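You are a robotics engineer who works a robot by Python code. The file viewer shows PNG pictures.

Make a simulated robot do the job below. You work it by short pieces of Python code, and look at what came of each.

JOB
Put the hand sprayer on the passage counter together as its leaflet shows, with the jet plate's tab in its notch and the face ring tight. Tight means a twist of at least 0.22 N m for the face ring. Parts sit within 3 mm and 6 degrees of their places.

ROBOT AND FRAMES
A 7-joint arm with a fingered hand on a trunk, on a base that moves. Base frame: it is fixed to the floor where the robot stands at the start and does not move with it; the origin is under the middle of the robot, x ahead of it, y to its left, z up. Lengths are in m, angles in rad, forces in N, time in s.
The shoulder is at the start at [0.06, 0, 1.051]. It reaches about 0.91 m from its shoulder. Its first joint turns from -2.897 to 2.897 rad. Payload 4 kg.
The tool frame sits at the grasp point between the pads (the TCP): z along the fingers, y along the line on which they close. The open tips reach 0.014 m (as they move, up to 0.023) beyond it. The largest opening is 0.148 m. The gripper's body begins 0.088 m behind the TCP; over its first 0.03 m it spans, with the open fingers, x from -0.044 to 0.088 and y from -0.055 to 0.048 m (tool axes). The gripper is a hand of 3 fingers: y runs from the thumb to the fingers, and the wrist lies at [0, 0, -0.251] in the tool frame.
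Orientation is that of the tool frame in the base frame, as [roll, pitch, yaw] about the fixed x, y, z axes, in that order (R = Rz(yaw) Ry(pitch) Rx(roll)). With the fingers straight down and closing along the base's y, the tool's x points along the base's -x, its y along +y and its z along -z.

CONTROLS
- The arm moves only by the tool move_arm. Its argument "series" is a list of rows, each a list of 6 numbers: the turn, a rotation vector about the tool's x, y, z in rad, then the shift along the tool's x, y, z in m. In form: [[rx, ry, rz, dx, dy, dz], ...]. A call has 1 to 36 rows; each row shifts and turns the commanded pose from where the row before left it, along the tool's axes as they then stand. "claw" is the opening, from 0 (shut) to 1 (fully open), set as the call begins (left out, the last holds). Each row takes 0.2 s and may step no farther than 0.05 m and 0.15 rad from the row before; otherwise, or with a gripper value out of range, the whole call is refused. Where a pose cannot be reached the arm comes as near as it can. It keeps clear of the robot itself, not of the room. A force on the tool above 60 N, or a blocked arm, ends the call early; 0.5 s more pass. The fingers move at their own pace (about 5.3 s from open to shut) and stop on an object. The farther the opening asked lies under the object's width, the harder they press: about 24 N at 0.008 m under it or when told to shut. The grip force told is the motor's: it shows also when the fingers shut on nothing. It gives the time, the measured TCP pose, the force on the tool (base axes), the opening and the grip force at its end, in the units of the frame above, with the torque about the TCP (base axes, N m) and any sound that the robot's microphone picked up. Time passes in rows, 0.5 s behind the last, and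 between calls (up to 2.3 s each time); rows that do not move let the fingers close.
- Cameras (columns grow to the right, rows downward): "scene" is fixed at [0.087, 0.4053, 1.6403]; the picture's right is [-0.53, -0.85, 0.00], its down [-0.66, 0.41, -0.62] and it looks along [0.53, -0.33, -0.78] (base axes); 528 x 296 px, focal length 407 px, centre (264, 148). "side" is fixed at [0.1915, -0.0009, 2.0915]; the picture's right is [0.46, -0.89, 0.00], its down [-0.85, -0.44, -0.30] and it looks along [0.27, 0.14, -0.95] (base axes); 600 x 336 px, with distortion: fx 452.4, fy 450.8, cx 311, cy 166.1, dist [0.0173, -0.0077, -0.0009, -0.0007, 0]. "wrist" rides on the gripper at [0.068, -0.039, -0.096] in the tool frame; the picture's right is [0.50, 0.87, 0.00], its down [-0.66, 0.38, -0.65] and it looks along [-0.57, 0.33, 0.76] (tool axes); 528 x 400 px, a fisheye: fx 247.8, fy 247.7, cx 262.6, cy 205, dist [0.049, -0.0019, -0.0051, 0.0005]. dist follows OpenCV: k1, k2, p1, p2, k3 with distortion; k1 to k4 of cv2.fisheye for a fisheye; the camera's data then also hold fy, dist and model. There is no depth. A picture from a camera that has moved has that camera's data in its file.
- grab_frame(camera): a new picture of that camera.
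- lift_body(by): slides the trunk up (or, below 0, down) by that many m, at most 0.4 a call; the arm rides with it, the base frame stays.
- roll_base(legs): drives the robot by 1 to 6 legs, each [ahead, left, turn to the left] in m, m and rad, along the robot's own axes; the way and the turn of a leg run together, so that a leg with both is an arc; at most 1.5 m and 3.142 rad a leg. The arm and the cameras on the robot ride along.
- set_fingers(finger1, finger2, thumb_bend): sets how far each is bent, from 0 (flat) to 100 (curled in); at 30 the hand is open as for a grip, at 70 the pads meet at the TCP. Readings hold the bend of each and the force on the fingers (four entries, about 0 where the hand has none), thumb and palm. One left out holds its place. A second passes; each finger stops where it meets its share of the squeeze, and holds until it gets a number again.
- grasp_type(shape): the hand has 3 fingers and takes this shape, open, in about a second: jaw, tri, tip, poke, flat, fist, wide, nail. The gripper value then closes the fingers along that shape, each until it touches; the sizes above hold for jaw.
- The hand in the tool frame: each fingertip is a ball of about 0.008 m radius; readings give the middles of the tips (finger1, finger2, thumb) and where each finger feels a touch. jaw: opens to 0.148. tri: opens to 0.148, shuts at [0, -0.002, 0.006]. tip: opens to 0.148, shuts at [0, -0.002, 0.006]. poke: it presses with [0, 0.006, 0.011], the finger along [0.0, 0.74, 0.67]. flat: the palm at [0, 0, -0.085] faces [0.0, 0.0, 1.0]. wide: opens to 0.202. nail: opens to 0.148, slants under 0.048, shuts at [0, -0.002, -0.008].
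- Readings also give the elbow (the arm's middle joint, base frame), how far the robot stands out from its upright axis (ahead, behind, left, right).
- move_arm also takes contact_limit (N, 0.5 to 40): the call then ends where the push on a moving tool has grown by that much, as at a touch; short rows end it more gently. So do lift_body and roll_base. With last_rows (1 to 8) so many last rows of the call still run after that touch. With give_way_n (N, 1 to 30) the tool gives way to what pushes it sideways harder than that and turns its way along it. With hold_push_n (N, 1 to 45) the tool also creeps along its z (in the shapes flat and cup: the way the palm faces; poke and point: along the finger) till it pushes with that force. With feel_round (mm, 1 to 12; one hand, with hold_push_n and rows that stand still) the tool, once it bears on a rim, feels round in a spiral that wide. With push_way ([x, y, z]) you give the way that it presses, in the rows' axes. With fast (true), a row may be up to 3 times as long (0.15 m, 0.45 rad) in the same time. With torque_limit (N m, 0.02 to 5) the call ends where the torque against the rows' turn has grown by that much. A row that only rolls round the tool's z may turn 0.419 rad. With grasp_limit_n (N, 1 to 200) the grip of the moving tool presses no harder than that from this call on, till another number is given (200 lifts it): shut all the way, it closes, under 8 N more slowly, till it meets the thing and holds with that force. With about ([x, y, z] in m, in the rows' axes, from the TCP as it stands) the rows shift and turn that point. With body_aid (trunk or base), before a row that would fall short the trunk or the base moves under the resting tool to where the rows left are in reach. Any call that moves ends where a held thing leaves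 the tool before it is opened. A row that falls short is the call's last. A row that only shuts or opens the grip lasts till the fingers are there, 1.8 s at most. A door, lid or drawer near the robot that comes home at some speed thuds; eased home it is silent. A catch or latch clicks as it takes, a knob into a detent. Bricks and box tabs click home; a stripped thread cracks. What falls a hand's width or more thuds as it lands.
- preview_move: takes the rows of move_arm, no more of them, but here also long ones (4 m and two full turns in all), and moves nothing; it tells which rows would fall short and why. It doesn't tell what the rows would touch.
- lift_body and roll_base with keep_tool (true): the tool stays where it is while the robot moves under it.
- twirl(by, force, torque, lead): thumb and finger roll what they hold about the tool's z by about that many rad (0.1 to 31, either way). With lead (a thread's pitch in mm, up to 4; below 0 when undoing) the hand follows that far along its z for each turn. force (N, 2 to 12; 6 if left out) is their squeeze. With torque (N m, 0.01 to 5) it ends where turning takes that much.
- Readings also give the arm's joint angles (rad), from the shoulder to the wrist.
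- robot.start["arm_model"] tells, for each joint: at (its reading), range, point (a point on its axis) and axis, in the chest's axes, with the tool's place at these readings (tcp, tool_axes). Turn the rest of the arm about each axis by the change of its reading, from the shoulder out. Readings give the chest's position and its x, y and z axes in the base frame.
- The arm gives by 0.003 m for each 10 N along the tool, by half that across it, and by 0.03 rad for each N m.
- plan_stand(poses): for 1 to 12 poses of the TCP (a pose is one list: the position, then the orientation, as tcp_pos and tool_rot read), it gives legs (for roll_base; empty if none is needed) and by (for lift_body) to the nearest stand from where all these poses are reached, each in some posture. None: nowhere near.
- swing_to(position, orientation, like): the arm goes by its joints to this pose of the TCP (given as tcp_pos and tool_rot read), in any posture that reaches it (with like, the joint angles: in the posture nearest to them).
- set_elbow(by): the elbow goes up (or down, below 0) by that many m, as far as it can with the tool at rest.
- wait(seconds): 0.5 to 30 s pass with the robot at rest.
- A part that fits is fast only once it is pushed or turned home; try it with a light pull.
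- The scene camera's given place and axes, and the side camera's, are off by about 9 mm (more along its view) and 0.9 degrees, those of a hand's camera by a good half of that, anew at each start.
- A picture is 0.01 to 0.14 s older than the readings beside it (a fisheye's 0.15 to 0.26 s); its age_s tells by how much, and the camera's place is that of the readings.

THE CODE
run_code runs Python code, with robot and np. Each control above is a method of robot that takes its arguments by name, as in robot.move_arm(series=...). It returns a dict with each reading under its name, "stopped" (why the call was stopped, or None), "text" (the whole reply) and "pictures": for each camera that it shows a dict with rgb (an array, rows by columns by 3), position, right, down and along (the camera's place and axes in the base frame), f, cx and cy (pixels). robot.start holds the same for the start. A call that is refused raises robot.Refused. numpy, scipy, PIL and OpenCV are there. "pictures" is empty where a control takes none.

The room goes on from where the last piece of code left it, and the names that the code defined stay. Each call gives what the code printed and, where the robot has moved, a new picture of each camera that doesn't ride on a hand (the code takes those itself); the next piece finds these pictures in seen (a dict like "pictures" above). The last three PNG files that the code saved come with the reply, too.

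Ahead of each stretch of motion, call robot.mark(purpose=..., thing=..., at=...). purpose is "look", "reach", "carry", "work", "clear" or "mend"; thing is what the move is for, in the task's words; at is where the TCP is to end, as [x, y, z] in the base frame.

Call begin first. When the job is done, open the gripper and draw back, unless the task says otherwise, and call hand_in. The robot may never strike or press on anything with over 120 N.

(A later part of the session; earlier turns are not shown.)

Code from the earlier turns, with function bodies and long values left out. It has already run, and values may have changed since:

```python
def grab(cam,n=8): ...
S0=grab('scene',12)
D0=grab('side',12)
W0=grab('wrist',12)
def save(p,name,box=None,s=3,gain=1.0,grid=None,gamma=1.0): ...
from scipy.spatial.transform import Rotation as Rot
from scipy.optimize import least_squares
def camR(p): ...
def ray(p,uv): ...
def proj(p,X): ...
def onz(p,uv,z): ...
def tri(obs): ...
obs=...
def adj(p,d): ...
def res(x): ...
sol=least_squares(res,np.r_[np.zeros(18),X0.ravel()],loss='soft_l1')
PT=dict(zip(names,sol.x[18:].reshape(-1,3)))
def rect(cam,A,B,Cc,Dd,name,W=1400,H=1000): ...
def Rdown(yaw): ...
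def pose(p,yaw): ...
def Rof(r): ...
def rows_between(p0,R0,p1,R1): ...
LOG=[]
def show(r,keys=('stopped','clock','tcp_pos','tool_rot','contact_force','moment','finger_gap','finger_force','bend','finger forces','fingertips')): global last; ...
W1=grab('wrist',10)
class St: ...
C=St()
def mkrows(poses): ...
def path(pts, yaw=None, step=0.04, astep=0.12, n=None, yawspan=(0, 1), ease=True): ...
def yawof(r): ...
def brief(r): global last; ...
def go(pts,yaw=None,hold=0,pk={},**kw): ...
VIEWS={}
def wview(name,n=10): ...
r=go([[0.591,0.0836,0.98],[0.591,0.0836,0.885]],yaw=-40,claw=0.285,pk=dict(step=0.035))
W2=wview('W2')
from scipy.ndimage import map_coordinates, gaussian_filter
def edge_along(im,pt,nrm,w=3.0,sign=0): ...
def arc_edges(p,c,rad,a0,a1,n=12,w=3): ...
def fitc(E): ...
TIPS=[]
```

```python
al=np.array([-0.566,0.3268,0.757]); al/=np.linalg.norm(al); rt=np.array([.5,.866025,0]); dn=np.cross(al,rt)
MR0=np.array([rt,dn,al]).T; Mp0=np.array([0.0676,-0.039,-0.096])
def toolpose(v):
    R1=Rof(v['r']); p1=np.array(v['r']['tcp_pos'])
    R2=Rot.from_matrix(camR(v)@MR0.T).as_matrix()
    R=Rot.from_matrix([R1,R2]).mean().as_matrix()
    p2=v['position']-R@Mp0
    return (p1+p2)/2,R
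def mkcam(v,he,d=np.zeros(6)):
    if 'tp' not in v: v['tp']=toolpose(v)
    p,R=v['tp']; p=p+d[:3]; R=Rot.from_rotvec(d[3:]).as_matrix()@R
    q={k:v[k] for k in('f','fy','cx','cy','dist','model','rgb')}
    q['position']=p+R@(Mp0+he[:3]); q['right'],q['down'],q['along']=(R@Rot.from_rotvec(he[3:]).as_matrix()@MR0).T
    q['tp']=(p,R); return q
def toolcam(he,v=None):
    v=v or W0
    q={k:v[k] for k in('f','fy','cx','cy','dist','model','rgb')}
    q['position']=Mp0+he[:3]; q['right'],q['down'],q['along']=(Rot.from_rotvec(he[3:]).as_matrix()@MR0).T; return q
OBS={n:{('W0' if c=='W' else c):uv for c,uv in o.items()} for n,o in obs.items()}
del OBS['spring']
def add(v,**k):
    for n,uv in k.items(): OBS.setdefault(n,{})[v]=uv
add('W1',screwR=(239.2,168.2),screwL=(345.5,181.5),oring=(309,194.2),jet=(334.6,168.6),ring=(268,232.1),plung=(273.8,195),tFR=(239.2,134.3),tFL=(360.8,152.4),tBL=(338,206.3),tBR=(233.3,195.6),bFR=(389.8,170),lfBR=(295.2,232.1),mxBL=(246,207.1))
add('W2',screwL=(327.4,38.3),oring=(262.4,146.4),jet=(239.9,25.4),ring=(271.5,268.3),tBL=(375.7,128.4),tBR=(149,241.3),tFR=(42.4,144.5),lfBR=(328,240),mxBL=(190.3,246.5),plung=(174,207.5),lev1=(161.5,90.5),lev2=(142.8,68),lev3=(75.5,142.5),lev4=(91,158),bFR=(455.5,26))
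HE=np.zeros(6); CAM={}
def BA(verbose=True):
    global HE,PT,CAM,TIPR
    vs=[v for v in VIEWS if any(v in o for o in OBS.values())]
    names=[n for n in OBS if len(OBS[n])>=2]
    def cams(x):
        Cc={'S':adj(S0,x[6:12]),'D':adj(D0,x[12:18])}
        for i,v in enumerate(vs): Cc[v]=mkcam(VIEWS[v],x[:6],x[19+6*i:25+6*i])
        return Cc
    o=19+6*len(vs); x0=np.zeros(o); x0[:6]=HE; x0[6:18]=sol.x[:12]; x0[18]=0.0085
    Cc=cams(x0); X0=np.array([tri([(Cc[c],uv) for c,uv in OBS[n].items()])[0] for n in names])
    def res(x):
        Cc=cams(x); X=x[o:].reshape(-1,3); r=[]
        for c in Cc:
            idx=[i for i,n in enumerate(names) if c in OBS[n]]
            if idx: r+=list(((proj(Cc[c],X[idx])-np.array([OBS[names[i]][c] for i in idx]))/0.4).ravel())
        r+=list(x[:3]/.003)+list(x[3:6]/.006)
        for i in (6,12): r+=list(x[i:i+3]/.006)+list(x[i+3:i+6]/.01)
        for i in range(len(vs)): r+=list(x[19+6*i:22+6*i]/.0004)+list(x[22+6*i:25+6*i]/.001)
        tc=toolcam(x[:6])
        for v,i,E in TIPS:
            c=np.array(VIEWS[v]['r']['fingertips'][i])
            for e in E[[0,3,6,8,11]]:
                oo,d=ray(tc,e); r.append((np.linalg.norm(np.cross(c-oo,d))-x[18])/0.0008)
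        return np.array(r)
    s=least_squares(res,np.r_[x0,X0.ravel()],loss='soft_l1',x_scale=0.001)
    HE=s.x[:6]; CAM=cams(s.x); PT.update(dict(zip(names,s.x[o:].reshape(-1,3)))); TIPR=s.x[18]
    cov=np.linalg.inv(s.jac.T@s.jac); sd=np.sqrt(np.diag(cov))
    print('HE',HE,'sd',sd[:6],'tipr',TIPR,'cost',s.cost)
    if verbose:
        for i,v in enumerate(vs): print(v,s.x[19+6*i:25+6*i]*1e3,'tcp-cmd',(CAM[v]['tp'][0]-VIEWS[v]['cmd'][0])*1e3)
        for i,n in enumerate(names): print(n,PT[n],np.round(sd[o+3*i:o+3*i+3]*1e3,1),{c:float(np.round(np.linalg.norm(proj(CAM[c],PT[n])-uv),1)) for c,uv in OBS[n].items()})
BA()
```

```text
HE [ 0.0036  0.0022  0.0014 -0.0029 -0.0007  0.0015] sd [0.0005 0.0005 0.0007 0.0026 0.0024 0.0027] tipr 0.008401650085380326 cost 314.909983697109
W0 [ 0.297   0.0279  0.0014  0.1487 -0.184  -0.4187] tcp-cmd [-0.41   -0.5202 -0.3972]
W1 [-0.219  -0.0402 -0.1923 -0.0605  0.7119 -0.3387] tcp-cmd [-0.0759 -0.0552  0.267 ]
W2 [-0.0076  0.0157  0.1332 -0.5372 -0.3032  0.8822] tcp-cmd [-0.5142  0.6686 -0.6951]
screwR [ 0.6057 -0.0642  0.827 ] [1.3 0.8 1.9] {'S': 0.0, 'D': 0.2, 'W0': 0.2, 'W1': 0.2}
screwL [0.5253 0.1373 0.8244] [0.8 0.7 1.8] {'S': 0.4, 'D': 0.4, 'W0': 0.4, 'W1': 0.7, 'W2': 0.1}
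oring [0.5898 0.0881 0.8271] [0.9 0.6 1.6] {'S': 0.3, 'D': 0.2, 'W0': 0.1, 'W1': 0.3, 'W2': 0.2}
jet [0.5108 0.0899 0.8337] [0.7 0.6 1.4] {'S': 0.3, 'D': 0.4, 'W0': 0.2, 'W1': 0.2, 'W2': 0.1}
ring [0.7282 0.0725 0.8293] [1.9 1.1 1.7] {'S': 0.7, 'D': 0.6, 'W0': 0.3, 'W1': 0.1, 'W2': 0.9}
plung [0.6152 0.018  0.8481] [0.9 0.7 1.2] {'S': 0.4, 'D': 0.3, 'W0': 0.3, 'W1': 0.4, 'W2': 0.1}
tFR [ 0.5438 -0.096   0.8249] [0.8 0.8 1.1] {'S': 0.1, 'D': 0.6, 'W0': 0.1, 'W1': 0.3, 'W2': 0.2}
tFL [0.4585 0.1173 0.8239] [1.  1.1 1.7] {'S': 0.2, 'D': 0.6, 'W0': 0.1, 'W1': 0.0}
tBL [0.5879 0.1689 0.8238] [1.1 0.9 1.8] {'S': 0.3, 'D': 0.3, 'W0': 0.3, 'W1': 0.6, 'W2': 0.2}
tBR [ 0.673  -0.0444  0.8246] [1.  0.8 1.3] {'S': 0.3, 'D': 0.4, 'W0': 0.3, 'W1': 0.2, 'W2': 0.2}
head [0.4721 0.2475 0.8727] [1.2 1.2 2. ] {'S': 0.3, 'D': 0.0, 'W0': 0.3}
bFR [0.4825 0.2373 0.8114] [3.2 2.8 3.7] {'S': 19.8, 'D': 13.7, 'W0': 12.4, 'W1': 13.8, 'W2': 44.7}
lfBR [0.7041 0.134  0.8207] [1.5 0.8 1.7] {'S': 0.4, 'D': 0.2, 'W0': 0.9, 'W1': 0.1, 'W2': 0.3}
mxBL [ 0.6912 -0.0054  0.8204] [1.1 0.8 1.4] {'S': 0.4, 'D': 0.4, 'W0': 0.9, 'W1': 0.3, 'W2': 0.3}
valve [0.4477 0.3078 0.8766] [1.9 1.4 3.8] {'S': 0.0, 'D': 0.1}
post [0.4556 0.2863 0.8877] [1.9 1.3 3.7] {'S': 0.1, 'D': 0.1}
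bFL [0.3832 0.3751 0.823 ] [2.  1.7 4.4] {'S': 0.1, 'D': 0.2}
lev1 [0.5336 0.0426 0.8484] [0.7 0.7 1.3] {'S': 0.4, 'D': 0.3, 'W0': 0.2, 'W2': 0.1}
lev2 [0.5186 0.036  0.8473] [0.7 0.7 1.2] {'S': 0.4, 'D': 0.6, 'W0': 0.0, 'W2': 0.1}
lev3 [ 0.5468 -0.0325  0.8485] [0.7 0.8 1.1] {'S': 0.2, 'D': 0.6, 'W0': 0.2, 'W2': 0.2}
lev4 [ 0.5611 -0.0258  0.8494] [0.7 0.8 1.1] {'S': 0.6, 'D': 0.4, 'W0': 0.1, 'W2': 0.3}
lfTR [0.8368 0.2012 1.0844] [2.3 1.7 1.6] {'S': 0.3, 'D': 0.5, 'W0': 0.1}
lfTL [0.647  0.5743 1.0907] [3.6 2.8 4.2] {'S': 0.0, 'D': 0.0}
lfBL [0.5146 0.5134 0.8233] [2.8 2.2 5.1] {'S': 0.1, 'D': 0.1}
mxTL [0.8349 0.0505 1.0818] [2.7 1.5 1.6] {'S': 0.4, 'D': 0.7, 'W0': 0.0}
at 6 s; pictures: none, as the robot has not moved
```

```python
OBS['bBR']={'W2':OBS['bFR'].pop('W2'),'W1':(377.2,195.3),'W0':(360.5,212.6)}
import inspect
LEVEL=[('tFR','tFL'),('tFR','tBL'),('tFR','tBR'),('screwL','screwR'),('lfBR','mxBL'),('lfBR','lfBL'),('lfTR','lfTL'),('lfTR','mxTL'),('bFR','bBR'),('bFR','bFL')]
def BA(verbose=True,only=None):
    global HE,PT,CAM,TIPR
    vs=[v for v in VIEWS if any(v in o for o in OBS.values())]
    names=[n for n in OBS if len(OBS[n])>=2]
    def cams(x):
        Cc={'S':adj(S0,x[6:12]),'D':adj(D0,x[12:18])}
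        for i,v in enumerate(vs): Cc[v]=mkcam(VIEWS[v],x[:6],x[19+6*i:25+6*i])
        return Cc
    o=19+6*len(vs); x0=np.zeros(o); x0[:6]=HE; x0[6:18]=sol.x[:12]; x0[18]=0.0085
    Cc=cams(x0); X0=np.array([tri([(Cc[c],uv) for c,uv in OBS[n].items()])[0] for n in names])
    IDX={c:[i for i,n in enumerate(names) if c in OBS[n]] for c in Cc}; UV={c:np.array([OBS[names[i]][c] for i in IDX[c]]) for c in Cc}
    idc=dict(toolcam(np.zeros(6))); idc.update(right=[1,0,0],down=[0,1,0],along=[0,0,1])
    TD=np.array([ray(idc,e)[1] for v,i,E in TIPS for e in E[[0,3,6,8,11]]]); TC=np.array([VIEWS[v]['r']['fingertips'][i] for v,i,E in TIPS for e in range(5)])
    def res(x):
        Cc=cams(x); X=x[o:].reshape(-1,3); r=[]
        for c in Cc:
            if IDX[c]: r+=list(((proj(Cc[c],X[IDX[c]])-UV[c])/0.4).ravel())
        r+=list(x[:3]/.003)+list(x[3:6]/.006)
        for i in (6,12): r+=list(x[i:i+3]/.006)+list(x[i+3:i+6]/.01)
        for i in range(len(vs)): r+=list(x[19+6*i:22+6*i]/.0004)+list(x[22+6*i:25+6*i]/.001)
        tc=toolcam(x[:6])
        r+=list((np.linalg.norm(np.cross(TC-tc['position'],TD@camR(tc).T),axis=1)-x[18])/0.0008)
        for a,b in LEVEL: r.append((X[names.index(a),2]-X[names.index(b),2])/0.0003)
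        return np.array(r)
    s=least_squares(res,np.r_[x0,X0.ravel()],loss='soft_l1',x_scale=0.001)
    HE=s.x[:6]; CAM=cams(s.x); PT.update(dict(zip(names,s.x[o:].reshape(-1,3)))); TIPR=s.x[18]
    cov=np.linalg.inv(s.jac.T@s.jac); sd=np.sqrt(np.diag(cov))
    print('HE',HE,'sd',sd[:6],'tipr',TIPR,'cost',s.cost)
    if verbose:
        for i,v in enumerate(vs): print(v,np.round(s.x[19+6*i:25+6*i]*1e3,1),'tcp-cmd',np.round((CAM[v]['tp'][0]-VIEWS[v]['cmd'][0])*1e3,1))
    for i,n in enumerate(names):
        e={c:float(np.round(np.linalg.norm(proj(CAM[c],PT[n])-uv),1)) for c,uv in OBS[n].items()}
        if (verbose and only is None) or (only and n in only) or max(e.values())>1.2: print(n,PT[n],np.round(sd[o+3*i:o+3*i+3]*1e3,1),e)
BA()
def circ(c,r,n=72,a0=0,a1=360):
    a=np.radians(np.linspace(a0,a1,n,endpoint=(a1-a0)<360)); return np.array(c)+r*np.c_[np.cos(a),np.sin(a),0*a]
def fitcircle(cam,c,r,a0=0,a1=360,w=3,sign=0,n=48,it=3,fixr=False,minm=1.0):
    im=cam['rgb'].astype(float); c=np.array(c,float)
    for k in range(it):
        P=proj(cam,circ(c,r,n,a0,a1)); Q=proj(cam,circ(c,r+1e-4,n,a0,a1)); N=Q-P; N/=np.linalg.norm(N,axis=1)[:,None]
        E=[edge_along(im,p,nn,w if k==0 else min(w,2),sign) for p,nn in zip(P,N)]
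        X=np.array([onz(cam,e,c[2])[:2] for e,m in E if m>minm])
        s=least_squares(lambda x:(np.linalg.norm(X-x[:2],axis=1)-(r if fixr else x[2]))/2e-4,[c[0],c[1],r],loss='cauchy',x_scale=1e-3)
        c[:2]=s.x[:2]; r=r if fixr else s.x[2]
    return c,round(float(r),5),round(float(np.median(abs(s.fun))*.2),3)
print(fitcircle(CAM['W2'],PT['oring'],0.016,sign=1),fitcircle(CAM['W2'],PT['oring'],0.0115,sign=-1))
```

```text
HE [ 0.0036  0.0022  0.0014 -0.0026 -0.0003  0.0011] sd [0.0005 0.0004 0.0007 0.002  0.0022 0.0026] tipr 0.008396521973165448 cost 50.184739956684325
W0 [ 0.4  0.1 -0.  -0.1 -0.3 -0.1] tcp-cmd [-0.3 -0.5 -0.4]
W1 [-0.3 -0.  -0.1  0.1  0.8  0. ] tcp-cmd [-0.2 -0.1  0.4]
W2 [ 0.  -0.   0.1 -0.4 -0.3  0.1] tcp-cmd [-0.5  0.6 -0.8]
screwR [ 0.6064 -0.064   0.8254] [1.1 0.7 1.4] {'S': 0.4, 'D': 0.3, 'W0': 0.0, 'W1': 0.2}
screwL [0.5252 0.137  0.8253] [0.7 0.7 1.4] {'S': 0.1, 'D': 0.2, 'W0': 0.7, 'W1': 0.6, 'W2': 0.1}
oring [0.5896 0.0881 0.8273] [0.9 0.6 1.5] {'S': 0.3, 'D': 0.1, 'W0': 0.2, 'W1': 0.2, 'W2': 0.1}
jet [0.5108 0.0898 0.8335] [0.7 0.6 1.3] {'S': 0.2, 'D': 0.2, 'W0': 0.3, 'W1': 0.3, 'W2': 0.1}
ring [0.7275 0.0724 0.8297] [1.9 1.1 1.6] {'S': 0.6, 'D': 0.7, 'W0': 0.3, 'W1': 0.1, 'W2': 1.0}
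plung [0.615  0.0181 0.8482] [0.9 0.7 1.1] {'S': 0.4, 'D': 0.2, 'W0': 0.3, 'W1': 0.4, 'W2': 0.1}
tFR [ 0.5438 -0.096   0.8248] [0.8 0.7 1. ] {'S': 0.3, 'D': 0.7, 'W0': 0.1, 'W1': 0.3, 'W2': 0.3}
tFL [0.458  0.1167 0.8248] [0.9 1.  1. ] {'S': 0.1, 'D': 0.7, 'W0': 0.2, 'W1': 0.1}
tBL [0.5874 0.1684 0.8248] [0.9 0.8 1. ] {'S': 0.6, 'D': 0.4, 'W0': 0.1, 'W1': 0.8, 'W2': 0.4}
tBR [ 0.6727 -0.0442  0.8248] [0.9 0.7 1. ] {'S': 0.2, 'D': 0.3, 'W0': 0.4, 'W1': 0.2, 'W2': 0.3}
head [0.4714 0.2464 0.8731] [1.2 1.2 1.9] {'S': 0.5, 'D': 0.2, 'W0': 0.4}
bFR [0.4527 0.2014 0.823 ] [1.  1.1 1.4] {'S': 0.1, 'D': 0.2, 'W0': 0.4, 'W1': 0.1}
lfBR [0.7035 0.1339 0.8209] [1.2 0.7 1.2] {'S': 0.4, 'D': 0.4, 'W0': 0.8, 'W1': 0.1, 'W2': 0.2}
mxBL [ 0.6907 -0.0052  0.8209] [1.1 0.7 1.2] {'S': 0.3, 'D': 0.5, 'W0': 0.8, 'W1': 0.2, 'W2': 0.5}
valve [0.4477 0.3065 0.8745] [1.8 1.3 3.5] {'S': 0.1, 'D': 0.2}
post [0.4557 0.2851 0.8855] [1.8 1.2 3.4] {'S': 0.0, 'D': 0.0}
bFL [0.3826 0.3733 0.823 ] [1.6 1.6 1.5] {'S': 0.2, 'D': 0.4}
lev1 [0.5336 0.0425 0.8483] [0.7 0.7 1.3] {'S': 0.3, 'D': 0.2, 'W0': 0.2, 'W2': 0.1}
lev2 [0.5186 0.0359 0.8471] [0.6 0.7 1.2] {'S': 0.4, 'D': 0.5, 'W0': 0.1, 'W2': 0.1}
lev3 [ 0.5468 -0.0326  0.8485] [0.7 0.8 1.1] {'S': 0.1, 'D': 0.6, 'W0': 0.3, 'W2': 0.1}
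lev4 [ 0.5611 -0.0258  0.8494] [0.7 0.8 1.1] {'S': 0.6, 'D': 0.5, 'W0': 0.1, 'W2': 0.3}
lfTR [0.8361 0.2012 1.0829] [2.1 1.5 1.6] {'S': 0.3, 'D': 0.6, 'W0': 0.6}
lfTL [0.6495 0.5749 1.0829] [2.8 2.  1.6] {'S': 0.3, 'D': 0.4}
lfBL [0.5141 0.5116 0.8209] [2.1 1.7 1.3] {'S': 0.1, 'D': 0.1}
mxTL [0.8328 0.0507 1.0828] [2.1 1.3 1.6] {'S': 0.6, 'D': 0.6, 'W0': 0.4}
bBR [0.5154 0.228  0.823 ] [0.9 1.3 1.5] {'W2': 0.0, 'W1': 0.3, 'W0': 0.3}
(array([0.5902, 0.0878, 0.8273]), 0.01651, 0.116) (array([0.5899, 0.0879, 0.8273]), 0.01118, 0.133)
at 6 s; pictures: none, as the robot has not moved
```

```python
c=CAM['W2']; O=np.array([0.590,0.0879,0.8273])
for z in (0.8248,0.830,0.833):
    print(z,[onz(c,uv,z)[:2] for uv in [(295.5,92),(297,94.5),(324,145.5),(232.5,157),(230.5,164)]])
A=onz(c,(297,94.5),.831);B=onz(c,(324,145.5),.831); d=(B-A)/np.linalg.norm(B-A); print(np.linalg.norm(np.cross((O-A)*[1,1,0],d)))
for t in last['fingertips']: print(O+Rdown(-40)@t)
```

```text
0.8248 [array([0.5562, 0.1146]), array([0.5579, 0.1154]), array([0.5968, 0.1305]), array([0.5954, 0.0653]), array([0.6009, 0.0625])]
0.83 [array([0.5547, 0.1142]), array([0.5564, 0.1149]), array([0.5939, 0.1296]), array([0.5926, 0.0666]), array([0.5979, 0.0638])]
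0.833 [array([0.5538, 0.114 ]), array([0.5555, 0.1147]), array([0.5923, 0.129 ]), array([0.591 , 0.0673]), array([0.5962, 0.0646])]
0.03741527330000365
[0.5808 0.1143 0.836 ]
[0.6189 0.0828 0.8364]
[0.5712 0.0655 0.8348]
at 6 s; pictures: none, as the robot has not moved
```

```python
robot.mark(purpose='reach',thing='O-ring of the hand sprayer',at=[0.590,0.088,0.826])
r=go([[0.5905,0.0873,0.86],[0.5905,0.0873,0.8335]],claw=0.262,pk=dict(step=0.018))
W3=wview('W3'); save(W3,'a.png',(150,110,360,290),6,1.6,10)
c=mkcam(W3,HE); print(c['tp'][0]); print(fitcircle(c,O,0.016,sign=1),fitcircle(c,O,0.0115,sign=-1))
save(W3,'b.png',None,2.5,1.2,20)
```

```text
clock: 7.0 | tcp_pos: [0.5884, 0.0884, 0.8328] | tool_rot: [-3.14, 0.001, 2.448] | contact_force: [0.5, 0.0, 0.8] | moment: [0.01, -0.01, 0.01] | finger_gap: 0.038 | finger_force: 0.1 | bend: [64.0, 64.0, 53.0] | finger forces: [0.1, 0.1, 0.0, 0.1, 0.0, 0.0] | fingertips: [[0.0232, 0.0132, -0.0079], [-0.0231, 0.0145, -0.0079], [-0.0001, -0.0271, -0.0079]] | joint angles: [-0.297, 0.658, -0.148, 1.744, 0.129, 0.749, -0.789] | joints allow a turn about the tool's z of: [4.538, -3.142] | chest position: [0.0585, -0.0002, 1.0519]
   cmd [0.5905 0.0873 0.8335] -40 meas-cmd mm [-2.1  1.1 -0.7] yaw -39.74 stopped: None
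[0.5888 0.0879 0.833 ]
(array([0.5895, 0.0871, 0.8273]), 0.0154, 0.31) (array([0.5915, 0.087 , 0.8273]), 0.01119, 0.137)
at 7 s; pictures: scene, side, a.png, b.png
```

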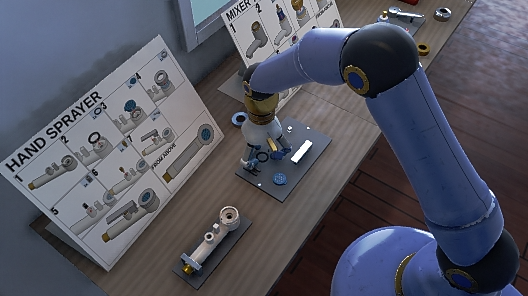

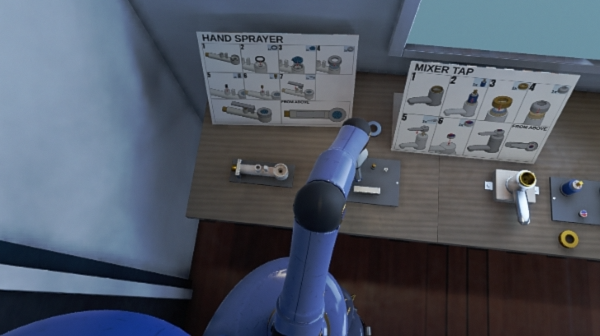

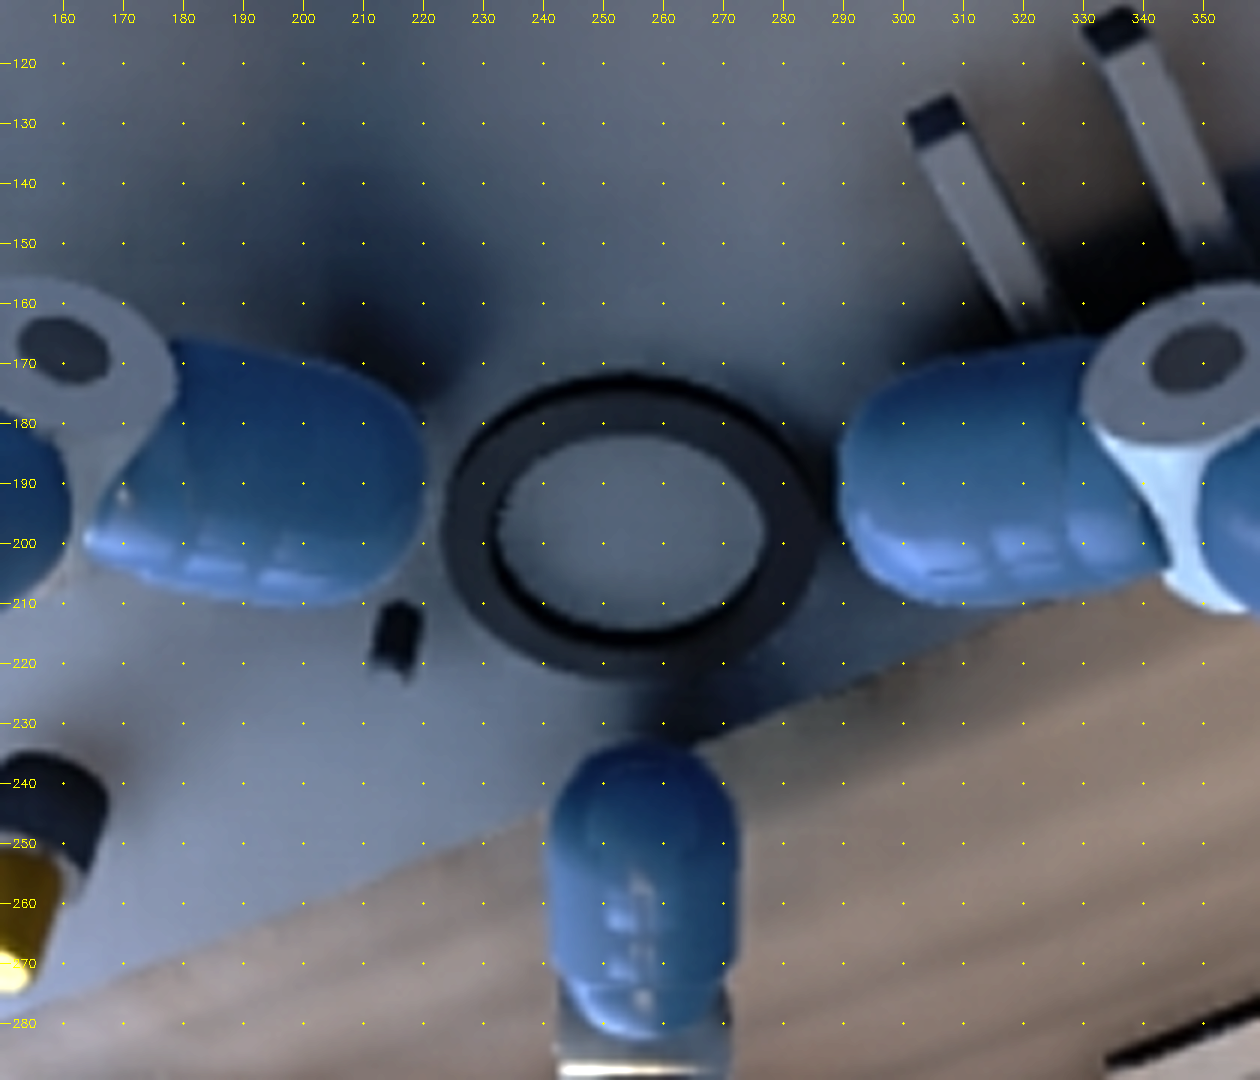

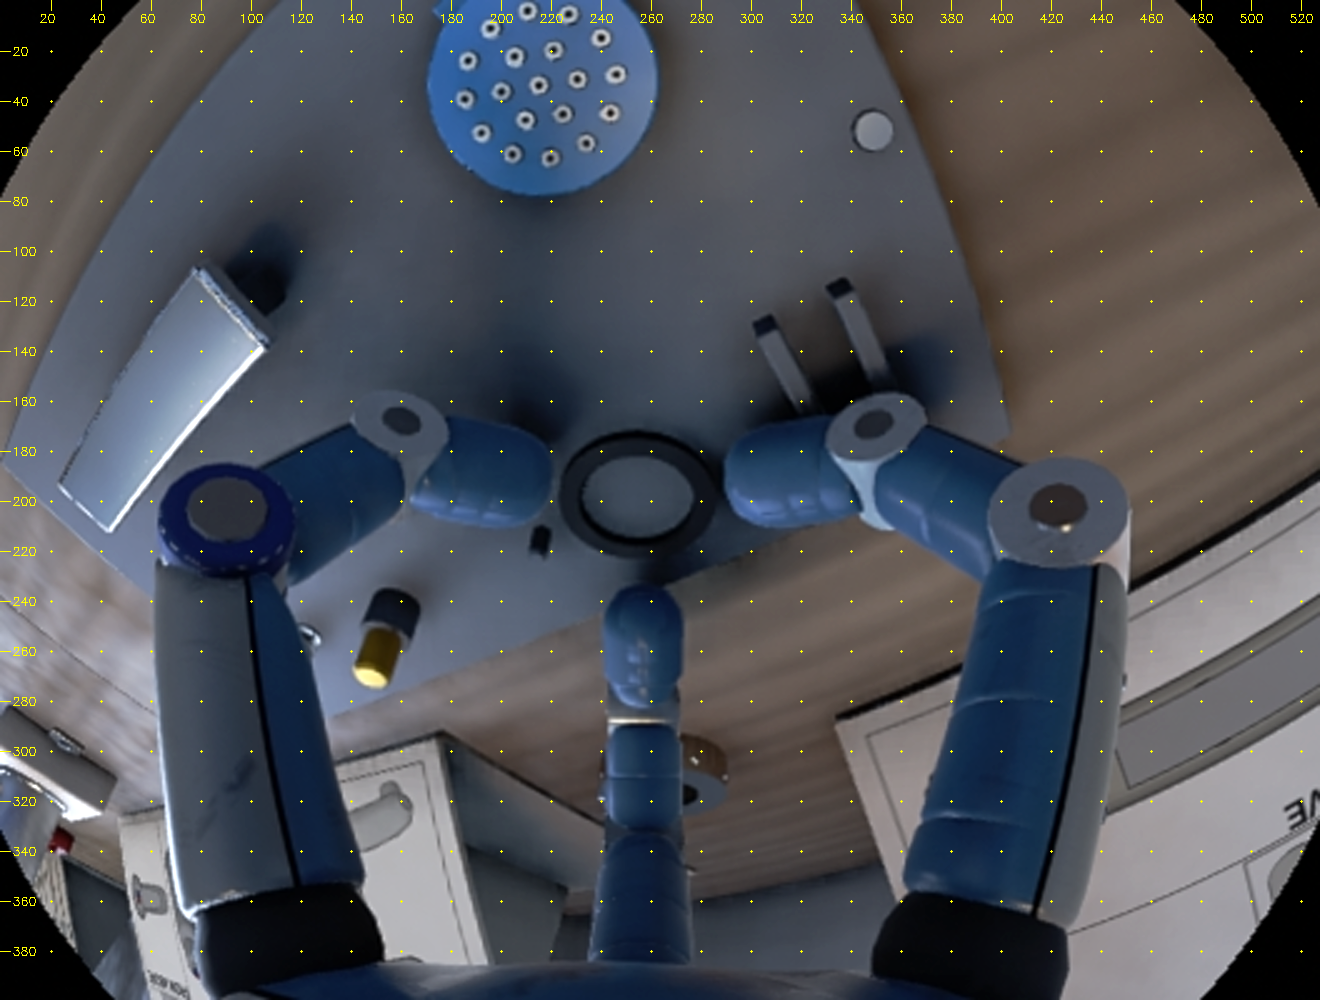

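```python
r=go([[0.5921,0.0868,0.8295],[0.5921,0.0868,0.821]],contact_limit=3,pk=dict(step=0.002,ease=False))
W4=wview('W4'); save(W4,'a.png',(150,110,360,290),6,1.6,10)
c=mkcam(W4,HE); print(c['tp'][0])
```

```text
clock: 8.4 | tcp_pos: [0.5924, 0.0877, 0.8307] | tool_rot: [-3.14, 0.002, 2.445] | contact_force: [0.2, 0.0, 1.1] | moment: [0.04, -0.02, -0.01] | finger_gap: 0.0381 | finger_force: 0.0 | bend: [64.0, 64.0, 53.0] | finger forces: [1.0, 0.0, 0.1, 0.0, 0.0, 0.0] | fingertips: [[0.0232, 0.0132, -0.0079], [-0.0231, 0.0145, -0.0079], [-0.0001, -0.0271, -0.0079]] | touch: [[0.0334, 0.0192, -0.0033], -, -] | joint angles: [-0.307, 0.665, -0.169, 1.737, 0.15, 0.752, -0.808] | joints allow a turn about the tool's z of: [4.538, -3.142] | chest position: [0.0585, -0.0003, 1.0514] | stopped in row 5: the force on the tool changed by as much as was asked; the commanded pose now lies on the row's line, as far along as the tool got
   cmd [0.5921 0.0868 0.821 ] -40 meas-cmd mm [0.3 0.9 9.7] yaw -39.91 stopped: stopped in row 5: the force on the tool changed by as much as was asked; the commanded pose now lies on the row's line, as far along as the tool got
[0.5922 0.0876 0.8303]
at 8 s; pictures: scene, side, a.png
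```

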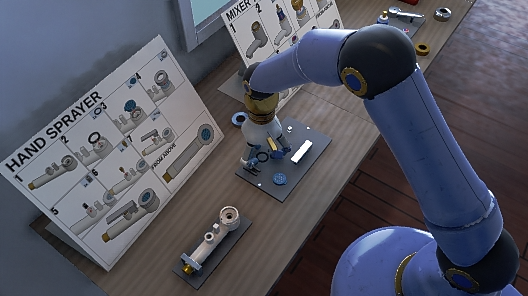

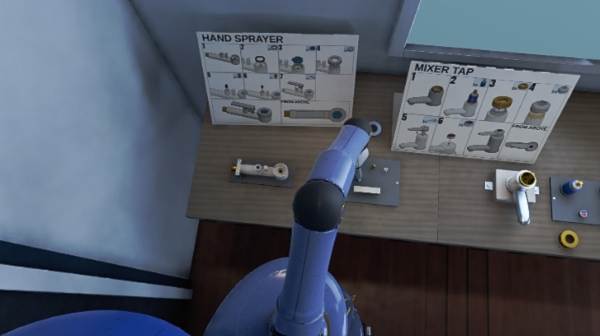

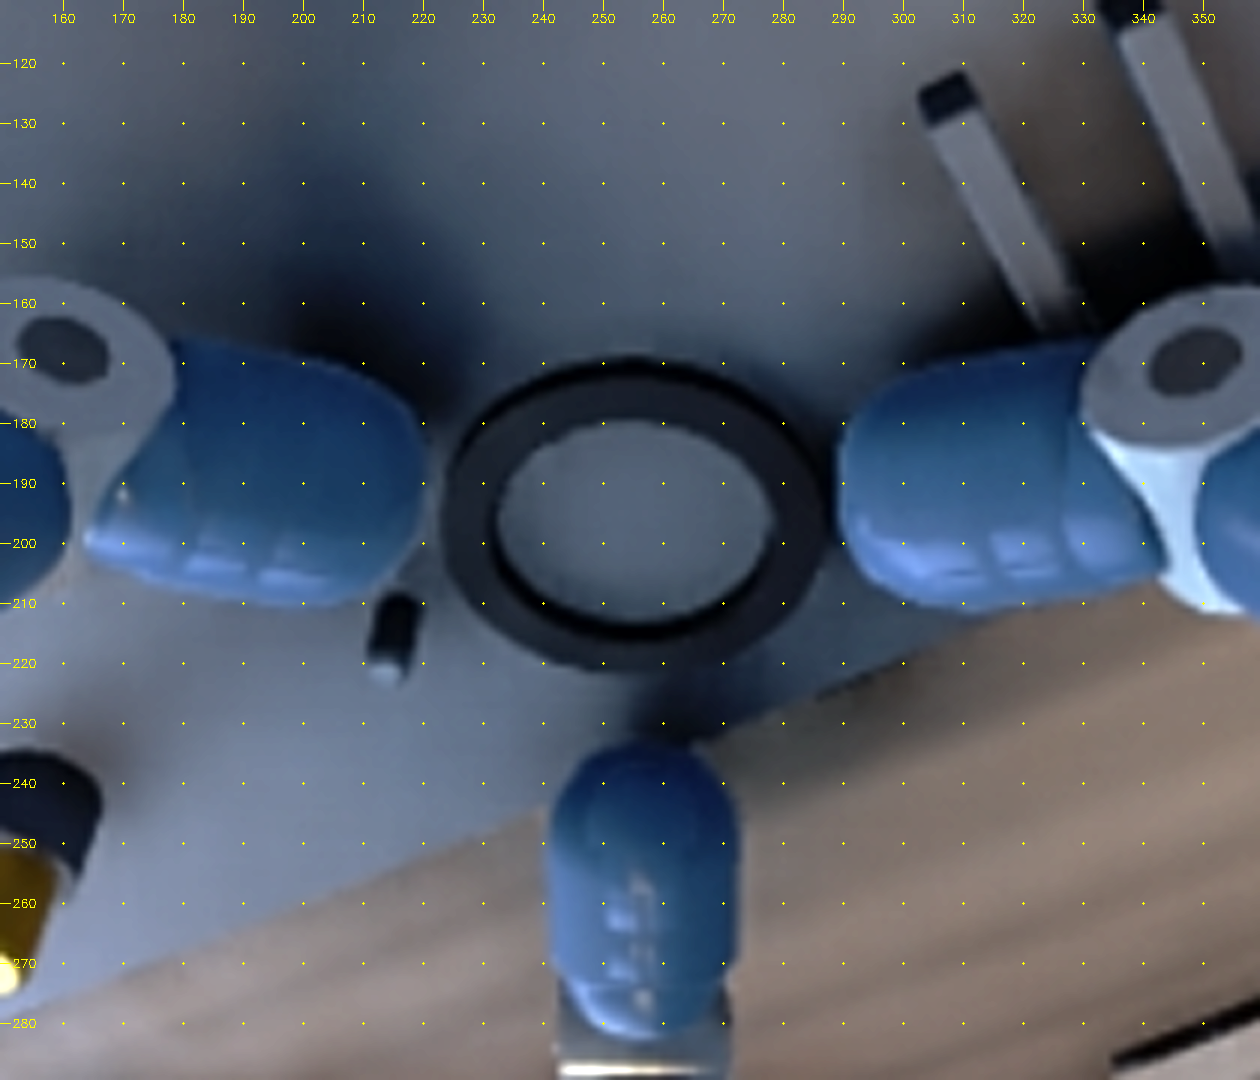

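```python
import re,ast
def prevtips(row):
    t=robot.preview_move(series=[row])['text']; return np.array(ast.literal_eval(t.split('(base frame): ')[1].split('\n')[0]))
T0=prevtips([0.]*6); print(T0, T0-(Rof(last)@np.array(last['fingertips']).T).T)
add('W3',screwL=(348.8,51.8),jet=(215,33.6),tBL=(403.3,173.8),lfBR=(333.7,286.8),mxBL=(176.3,292.8),plung=(148.7,269.5),lev1=(106.5,138.5),lev2=(77.5,106),lev3=(22.7,193),lev4=(43.6,212.5))
add('W3',rib1=(307.2,132.3),rib2=(336.6,117.3)); add('W2',rib1=(299.8,93),rib2=(320.4,82.5)); add('W4',rib1=(309,128.5))
c4=mkcam(W4,HE); c3=mkcam(W3,HE)
print('rib',tri([(c3,(307.2,132.3)),(CAM['W2'],(299.8,93))]))
print('pin',tri([(c4,(213.7,221.7)),(CAM['W2'],(230.6,164.3))]), onz(c4,(213.7,221.7),.8335))
for z in (0.8273,0.828,0.829):
  for c in (CAM['W2'],c3,c4):
    print(z,fitcircle(c,[0.591,0.0872,z],0.0155,a0=-100,a1=80,sign=1),fitcircle(c,[0.591,0.0872,z],0.0115,a0=80,a1=260,sign=-1))
```

```text
[[0.583 0.112 0.839]
 [0.619 0.083 0.839]
 [0.575 0.066 0.839]] [[0.5923 0.087  0.8312]
 [0.592  0.0867 0.8311]
 [0.5923 0.0868 0.8311]]
rib (array([0.554 , 0.1161, 0.8356]), [array([ 0.2, -0. ]), array([-0.1,  0. ])])
pin (array([0.5924, 0.0668, 0.8402]), [array([-0.9, -0.2]), array([0.6, 0.2])]) [0.599  0.0642 0.8335]
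0.8273 (array([0.5906, 0.0877, 0.8273]), 0.01619, 0.081) (array([0.5903, 0.0879, 0.8273]), 0.01141, 0.071)
0.8273 (array([0.5926, 0.0865, 0.8273]), 0.01241, 0.078) (array([0.5922, 0.0869, 0.8273]), 0.01167, 0.055)
0.8273 (array([0.5903, 0.0857, 0.8273]), 0.0149, 0.356) (array([0.5923, 0.0876, 0.8273]), 0.01162, 0.07)
0.828 (array([0.5903, 0.0878, 0.828 ]), 0.01611, 0.08) (array([0.59 , 0.088, 0.828]), 0.01136, 0.071)
0.828 (array([0.5921, 0.0868, 0.828 ]), 0.01661, 0.084) (array([0.5916, 0.087 , 0.828 ]), 0.01159, 0.053)
0.828 (array([0.592 , 0.0875, 0.828 ]), 0.01647, 0.109) (array([0.5917, 0.0877, 0.828 ]), 0.01154, 0.058)
0.829 (array([0.5898, 0.0879, 0.829 ]), 0.01601, 0.085) (array([0.5894, 0.0881, 0.829 ]), 0.01127, 0.073)
0.829 (array([0.5912, 0.087 , 0.829 ]), 0.01645, 0.067) (array([0.5908, 0.0872, 0.829 ]), 0.01147, 0.055)
0.829 (array([0.5912, 0.0876, 0.829 ]), 0.01631, 0.097) (array([0.5909, 0.0879, 0.829 ]), 0.01142, 0.061)
at 8 s; pictures: scene, side
```

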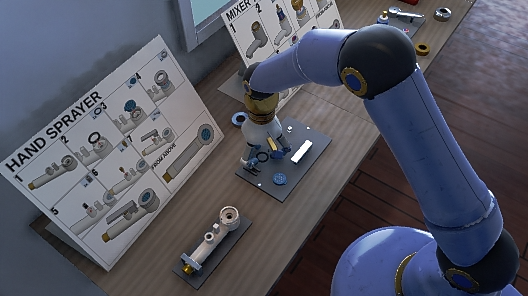

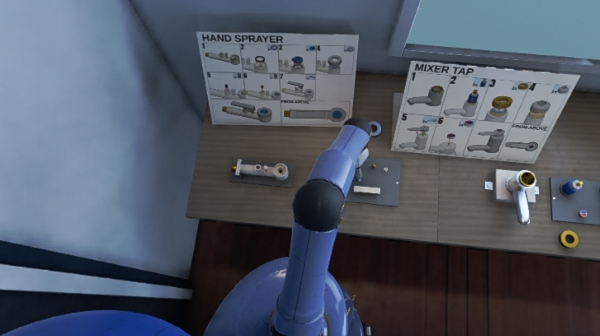

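```python
def getcmd():
    # commanded TCP from the preview's fingertip places (tips are symmetric about the tool axis)
    rng=np.random.default_rng(0); A=[]
    for i in range(24):
        d=rng.uniform(-.002,.002,3); a=(i%2)*0
        A.append(prevtips([0,0,0]+[float(x) for x in d])-C.R@d)
    T=np.mean(A,0); ft=np.array(last['fingertips'])
    return (T-(C.R@ft.T).T)
print(getcmd())
add('W4',rib1=(309,128.3))
BA(only=['oring','jet','tBL','rib1','screwL','plung','ring','head','lev1','lev3'])
```

```text
[[0.5927 0.0874 0.8306]
 [0.5917 0.0866 0.8306]
 [0.592  0.0871 0.8306]]
HE [ 0.0037  0.002   0.0017 -0.004  -0.0025  0.0007] sd [0.0005 0.0004 0.0007 0.0019 0.002  0.0025] tipr 0.008387420860431311 cost 65.76982138750009
W0 [ 0.4  0.1  0.  -0.  -0.3 -0.2] tcp-cmd [-0.3 -0.4 -0.4]
W1 [-0.3 -0.  -0.1  0.1  0.8  0. ] tcp-cmd [-0.1 -0.   0.4]
W2 [-0.1 -0.3  1.4 -0.3  0.1  0.4] tcp-cmd [-0.6  0.4  0.6]
W3 [ 0.3  0.2 -0.4 -0.1 -0.4 -0.3] tcp-cmd [-1.4  0.8 -0.9]
W4 [-0.2 -0.1 -0.1 -0.  -0.   0.1] tcp-cmd [-0.1  0.7  9.2]
screwL [0.5252 0.1366 0.8272] [0.6 0.6 1.4] {'S': 0.1, 'D': 0.2, 'W0': 0.7, 'W1': 0.7, 'W2': 0.1, 'W3': 0.1}
oring [0.5895 0.0879 0.8291] [0.9 0.5 1.5] {'S': 0.3, 'D': 0.1, 'W0': 0.1, 'W1': 0.2, 'W2': 0.1}
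jet [0.5109 0.0894 0.8358] [0.6 0.5 1.3] {'S': 0.3, 'D': 0.3, 'W0': 0.4, 'W1': 0.2, 'W2': 0.3, 'W3': 0.3}
ring [0.7271 0.0724 0.8317] [1.9 1.  1.7] {'S': 0.6, 'D': 0.7, 'W0': 0.3, 'W1': 0.1, 'W2': 1.0}
plung [0.6153 0.0184 0.8498] [0.8 0.6 1.1] {'S': 0.2, 'D': 0.1, 'W0': 0.4, 'W1': 0.6, 'W2': 0.7, 'W3': 0.5}
tBL [0.5875 0.1678 0.8267] [0.8 0.6 1.1] {'S': 0.7, 'D': 0.5, 'W0': 0.2, 'W1': 0.8, 'W2': 0.1, 'W3': 0.5}
head [0.4716 0.2457 0.8748] [1.2 1.2 1.9] {'S': 0.5, 'D': 0.2, 'W0': 0.4}
lev1 [0.5338 0.0427 0.8507] [0.6 0.6 1.1] {'S': 0.2, 'D': 0.3, 'W0': 0.5, 'W2': 0.3, 'W3': 0.3}
lev3 [ 0.5463 -0.0324  0.8501] [0.7 0.7 1. ] {'S': 0.2, 'D': 0.4, 'W0': 0.2, 'W2': 1.0, 'W3': 0.5}
rib1 [0.555  0.1163 0.8337] [1.  0.5 2.1] {'W3': 0.2, 'W2': 0.3, 'W4': 0.1}
at 8 s; pictures: scene, side
```

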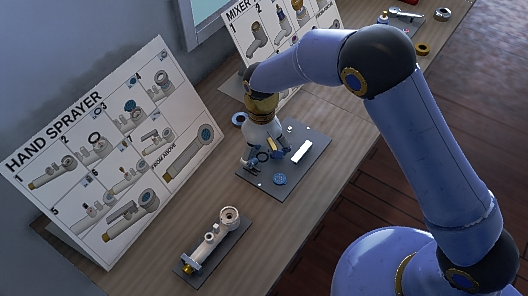

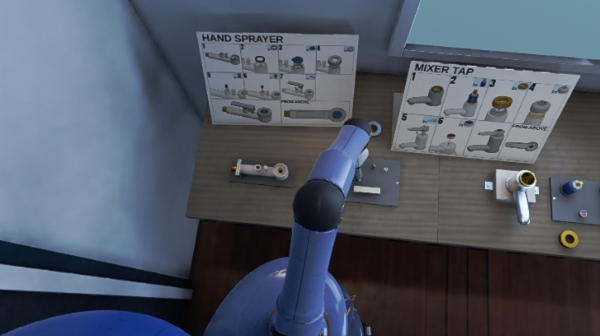

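```python
def sync():
    C.p=getcmd().mean(0); print('   synced cmd',C.p)
sync()
r=go([[0.5910,0.0871,0.832]],yaw=-75,pk=dict(astep=0.19))
r=go([[0.5910,0.0871,0.824]],contact_limit=3,pk=dict(step=0.0015,ease=False))
sync()
W5=wview('W5'); save(W5,'a.png',(150,110,360,290),6,1.6,10)
c=mkcam(W5,HE); print(c['tp'][0])
```

```text
synced cmd [0.5921 0.087  0.8306]
clock: 9.7 | tcp_pos: [0.5909, 0.0875, 0.8318] | tool_rot: [-3.139, 0.0, 1.835] | contact_force: [0.2, 1.3, -1.2] | moment: [0.0, 0.0, 0.02] | finger_gap: 0.0385 | finger_force: 0.0 | bend: [63.0, 64.0, 53.0] | finger forces: [0.0, 0.1, 0.0, 0.0, 0.0, 0.0] | fingertips: [[0.0236, 0.0135, -0.008], [-0.0231, 0.0145, -0.0079], [-0.0001, -0.0271, -0.0079]] | joint angles: [-0.407, 0.679, -0.304, 1.737, 0.278, 0.77, -0.297] | joints allow a turn about the tool's z of: [3.84, -3.665] | chest position: [0.0585, -0.0001, 1.0514]
   cmd [0.591  0.0871 0.832 ] -75 meas-cmd mm [-0.1  0.4 -0.2] yaw -74.86 stopped: None
clock: 11.5 | tcp_pos: [0.5909, 0.0878, 0.8285] | tool_rot: [-3.141, -0.003, 1.836] | contact_force: [-0.5, 0.5, 1.4] | moment: [0.02, -0.01, -0.04] | finger_gap: 0.0382 | finger_force: 0.0 | bend: [64.0, 64.0, 53.0] | finger forces: [0.6, 0.1, 0.0, 0.1, 0.3, 0.0] | fingertips: [[0.023, 0.0138, -0.0083], [-0.0231, 0.0141, -0.0087], [-0.0001, -0.0271, -0.0079]] | touch: [[0.0198, 0.0116, -0.0006], -, -] | joint angles: [-0.405, 0.684, -0.3, 1.74, 0.279, 0.759, -0.298] | joints allow a turn about the tool's z of: [3.84, -3.665] | chest position: [0.0584, -0.0002, 1.0514] | stopped in row 6: the force on the tool changed by as much as was asked; the commanded pose now lies on the row's line, as far along as the tool got
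   cmd [0.591  0.0871 0.824 ] -75 meas-cmd mm [-0.1  0.7  4.5] yaw -74.8 stopped: stopped in row 6: the force on the tool changed by as much as was asked; the commanded pose now lies on the row's line, as far along as the tool got
   synced cmd [0.5911 0.0868 0.8271]
[0.5904 0.087  0.8283]
at 11 s; pictures: scene, side, a.png
```

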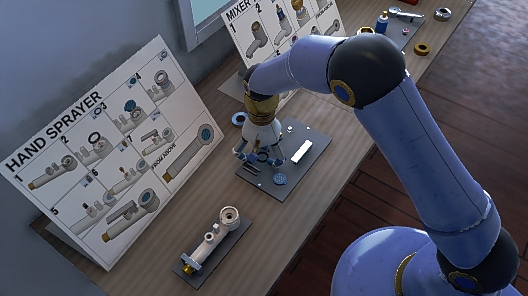

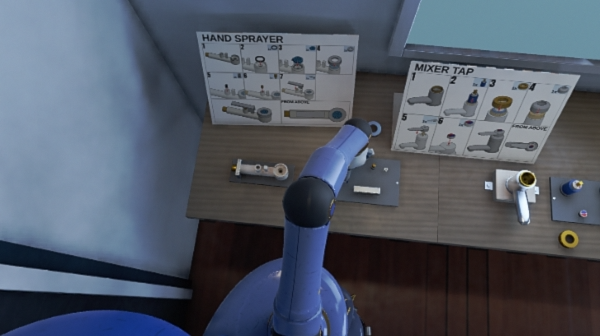

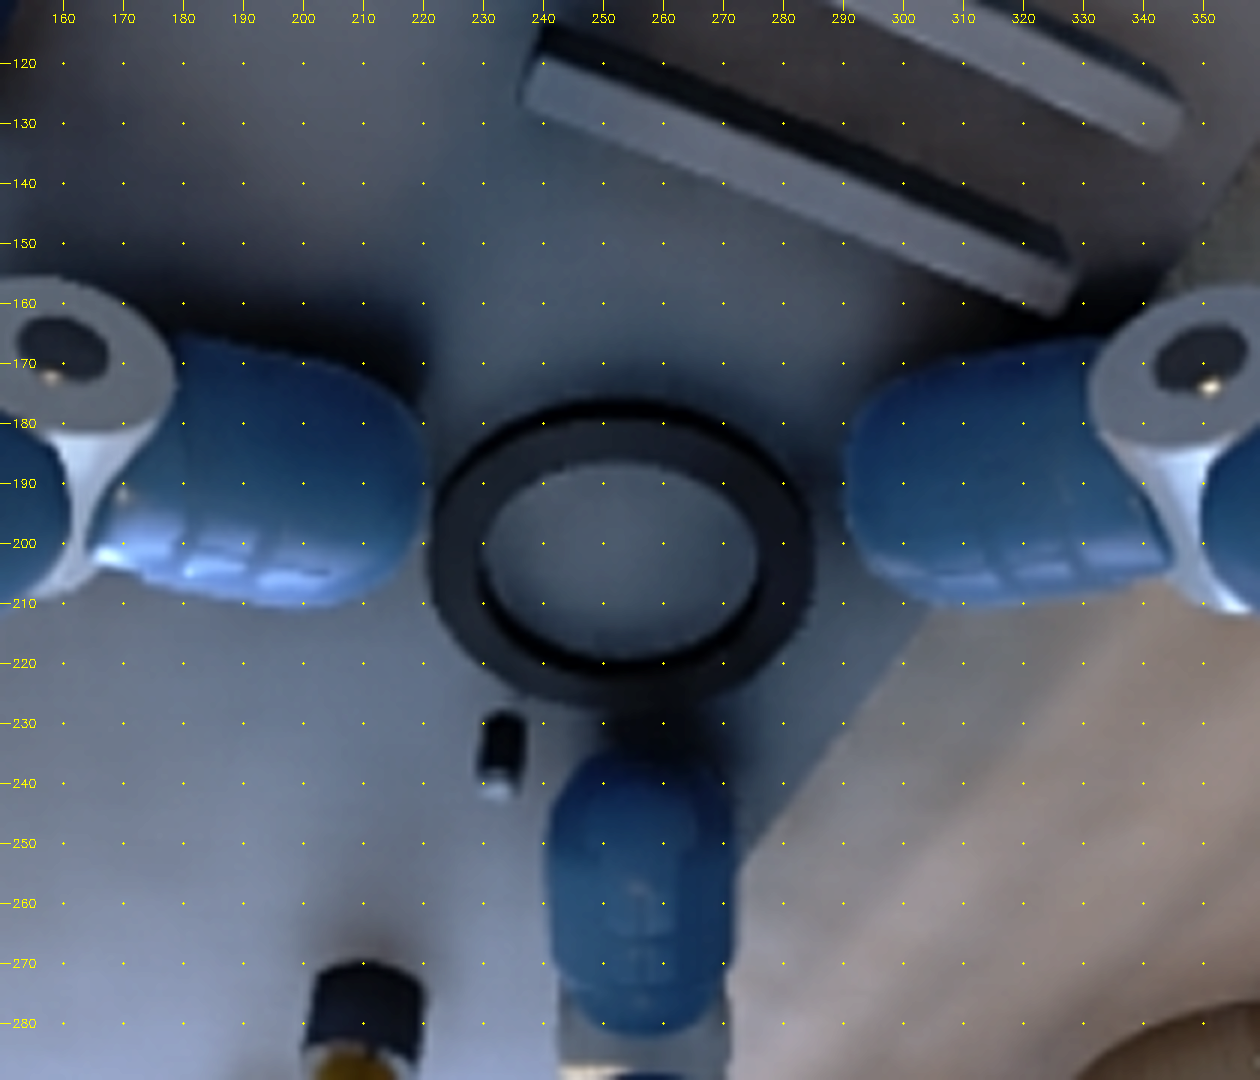

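```python
r=robot.move_arm(series=[[0.]*6]*6,claw=0.0,grasp_limit_n=5,hold_push_n=3); brief(r); sync()
W6=wview('W6'); save(W6,'a.png',(150,110,360,290),6,1.6,10)
```

```text
clock: 13.4 | tcp_pos: [0.5906, 0.0877, 0.8282] | tool_rot: [-3.141, -0.001, 1.836] | contact_force: [1.3, 0.6, 3.3] | mean force: [0.94, 0.05, 2.71] | moment: [0.0, 0.01, -0.03] | finger_gap: 0.0278 | finger_force: 4.8 | bend: [69.0, 69.0, 55.0] | finger forces: [4.3, 3.6, 0.1, 0.0, 2.9, 0.1] | fingertips: [[0.0182, 0.0094, -0.0095], [-0.0177, 0.0096, -0.0085], [-0.0002, -0.0222, -0.0088]] | touch: [[0.0134, 0.0066, -0.003], [-0.014, 0.0091, -0.0028], [-0.0015, -0.0154, -0.0032]] | joint angles: [-0.405, 0.684, -0.3, 1.742, 0.279, 0.757, -0.298] | joints allow a turn about the tool's z of: [3.84, -3.665] | chest position: [0.0584, -0.0002, 1.0514]
   cmd [0.5911 0.0868 0.8271] -75 meas-cmd mm [-0.5  0.9  1.1] yaw -74.8 stopped: None
   synced cmd [0.5902 0.0877 0.8266]
at 13 s; pictures: scene, side, a.png
```

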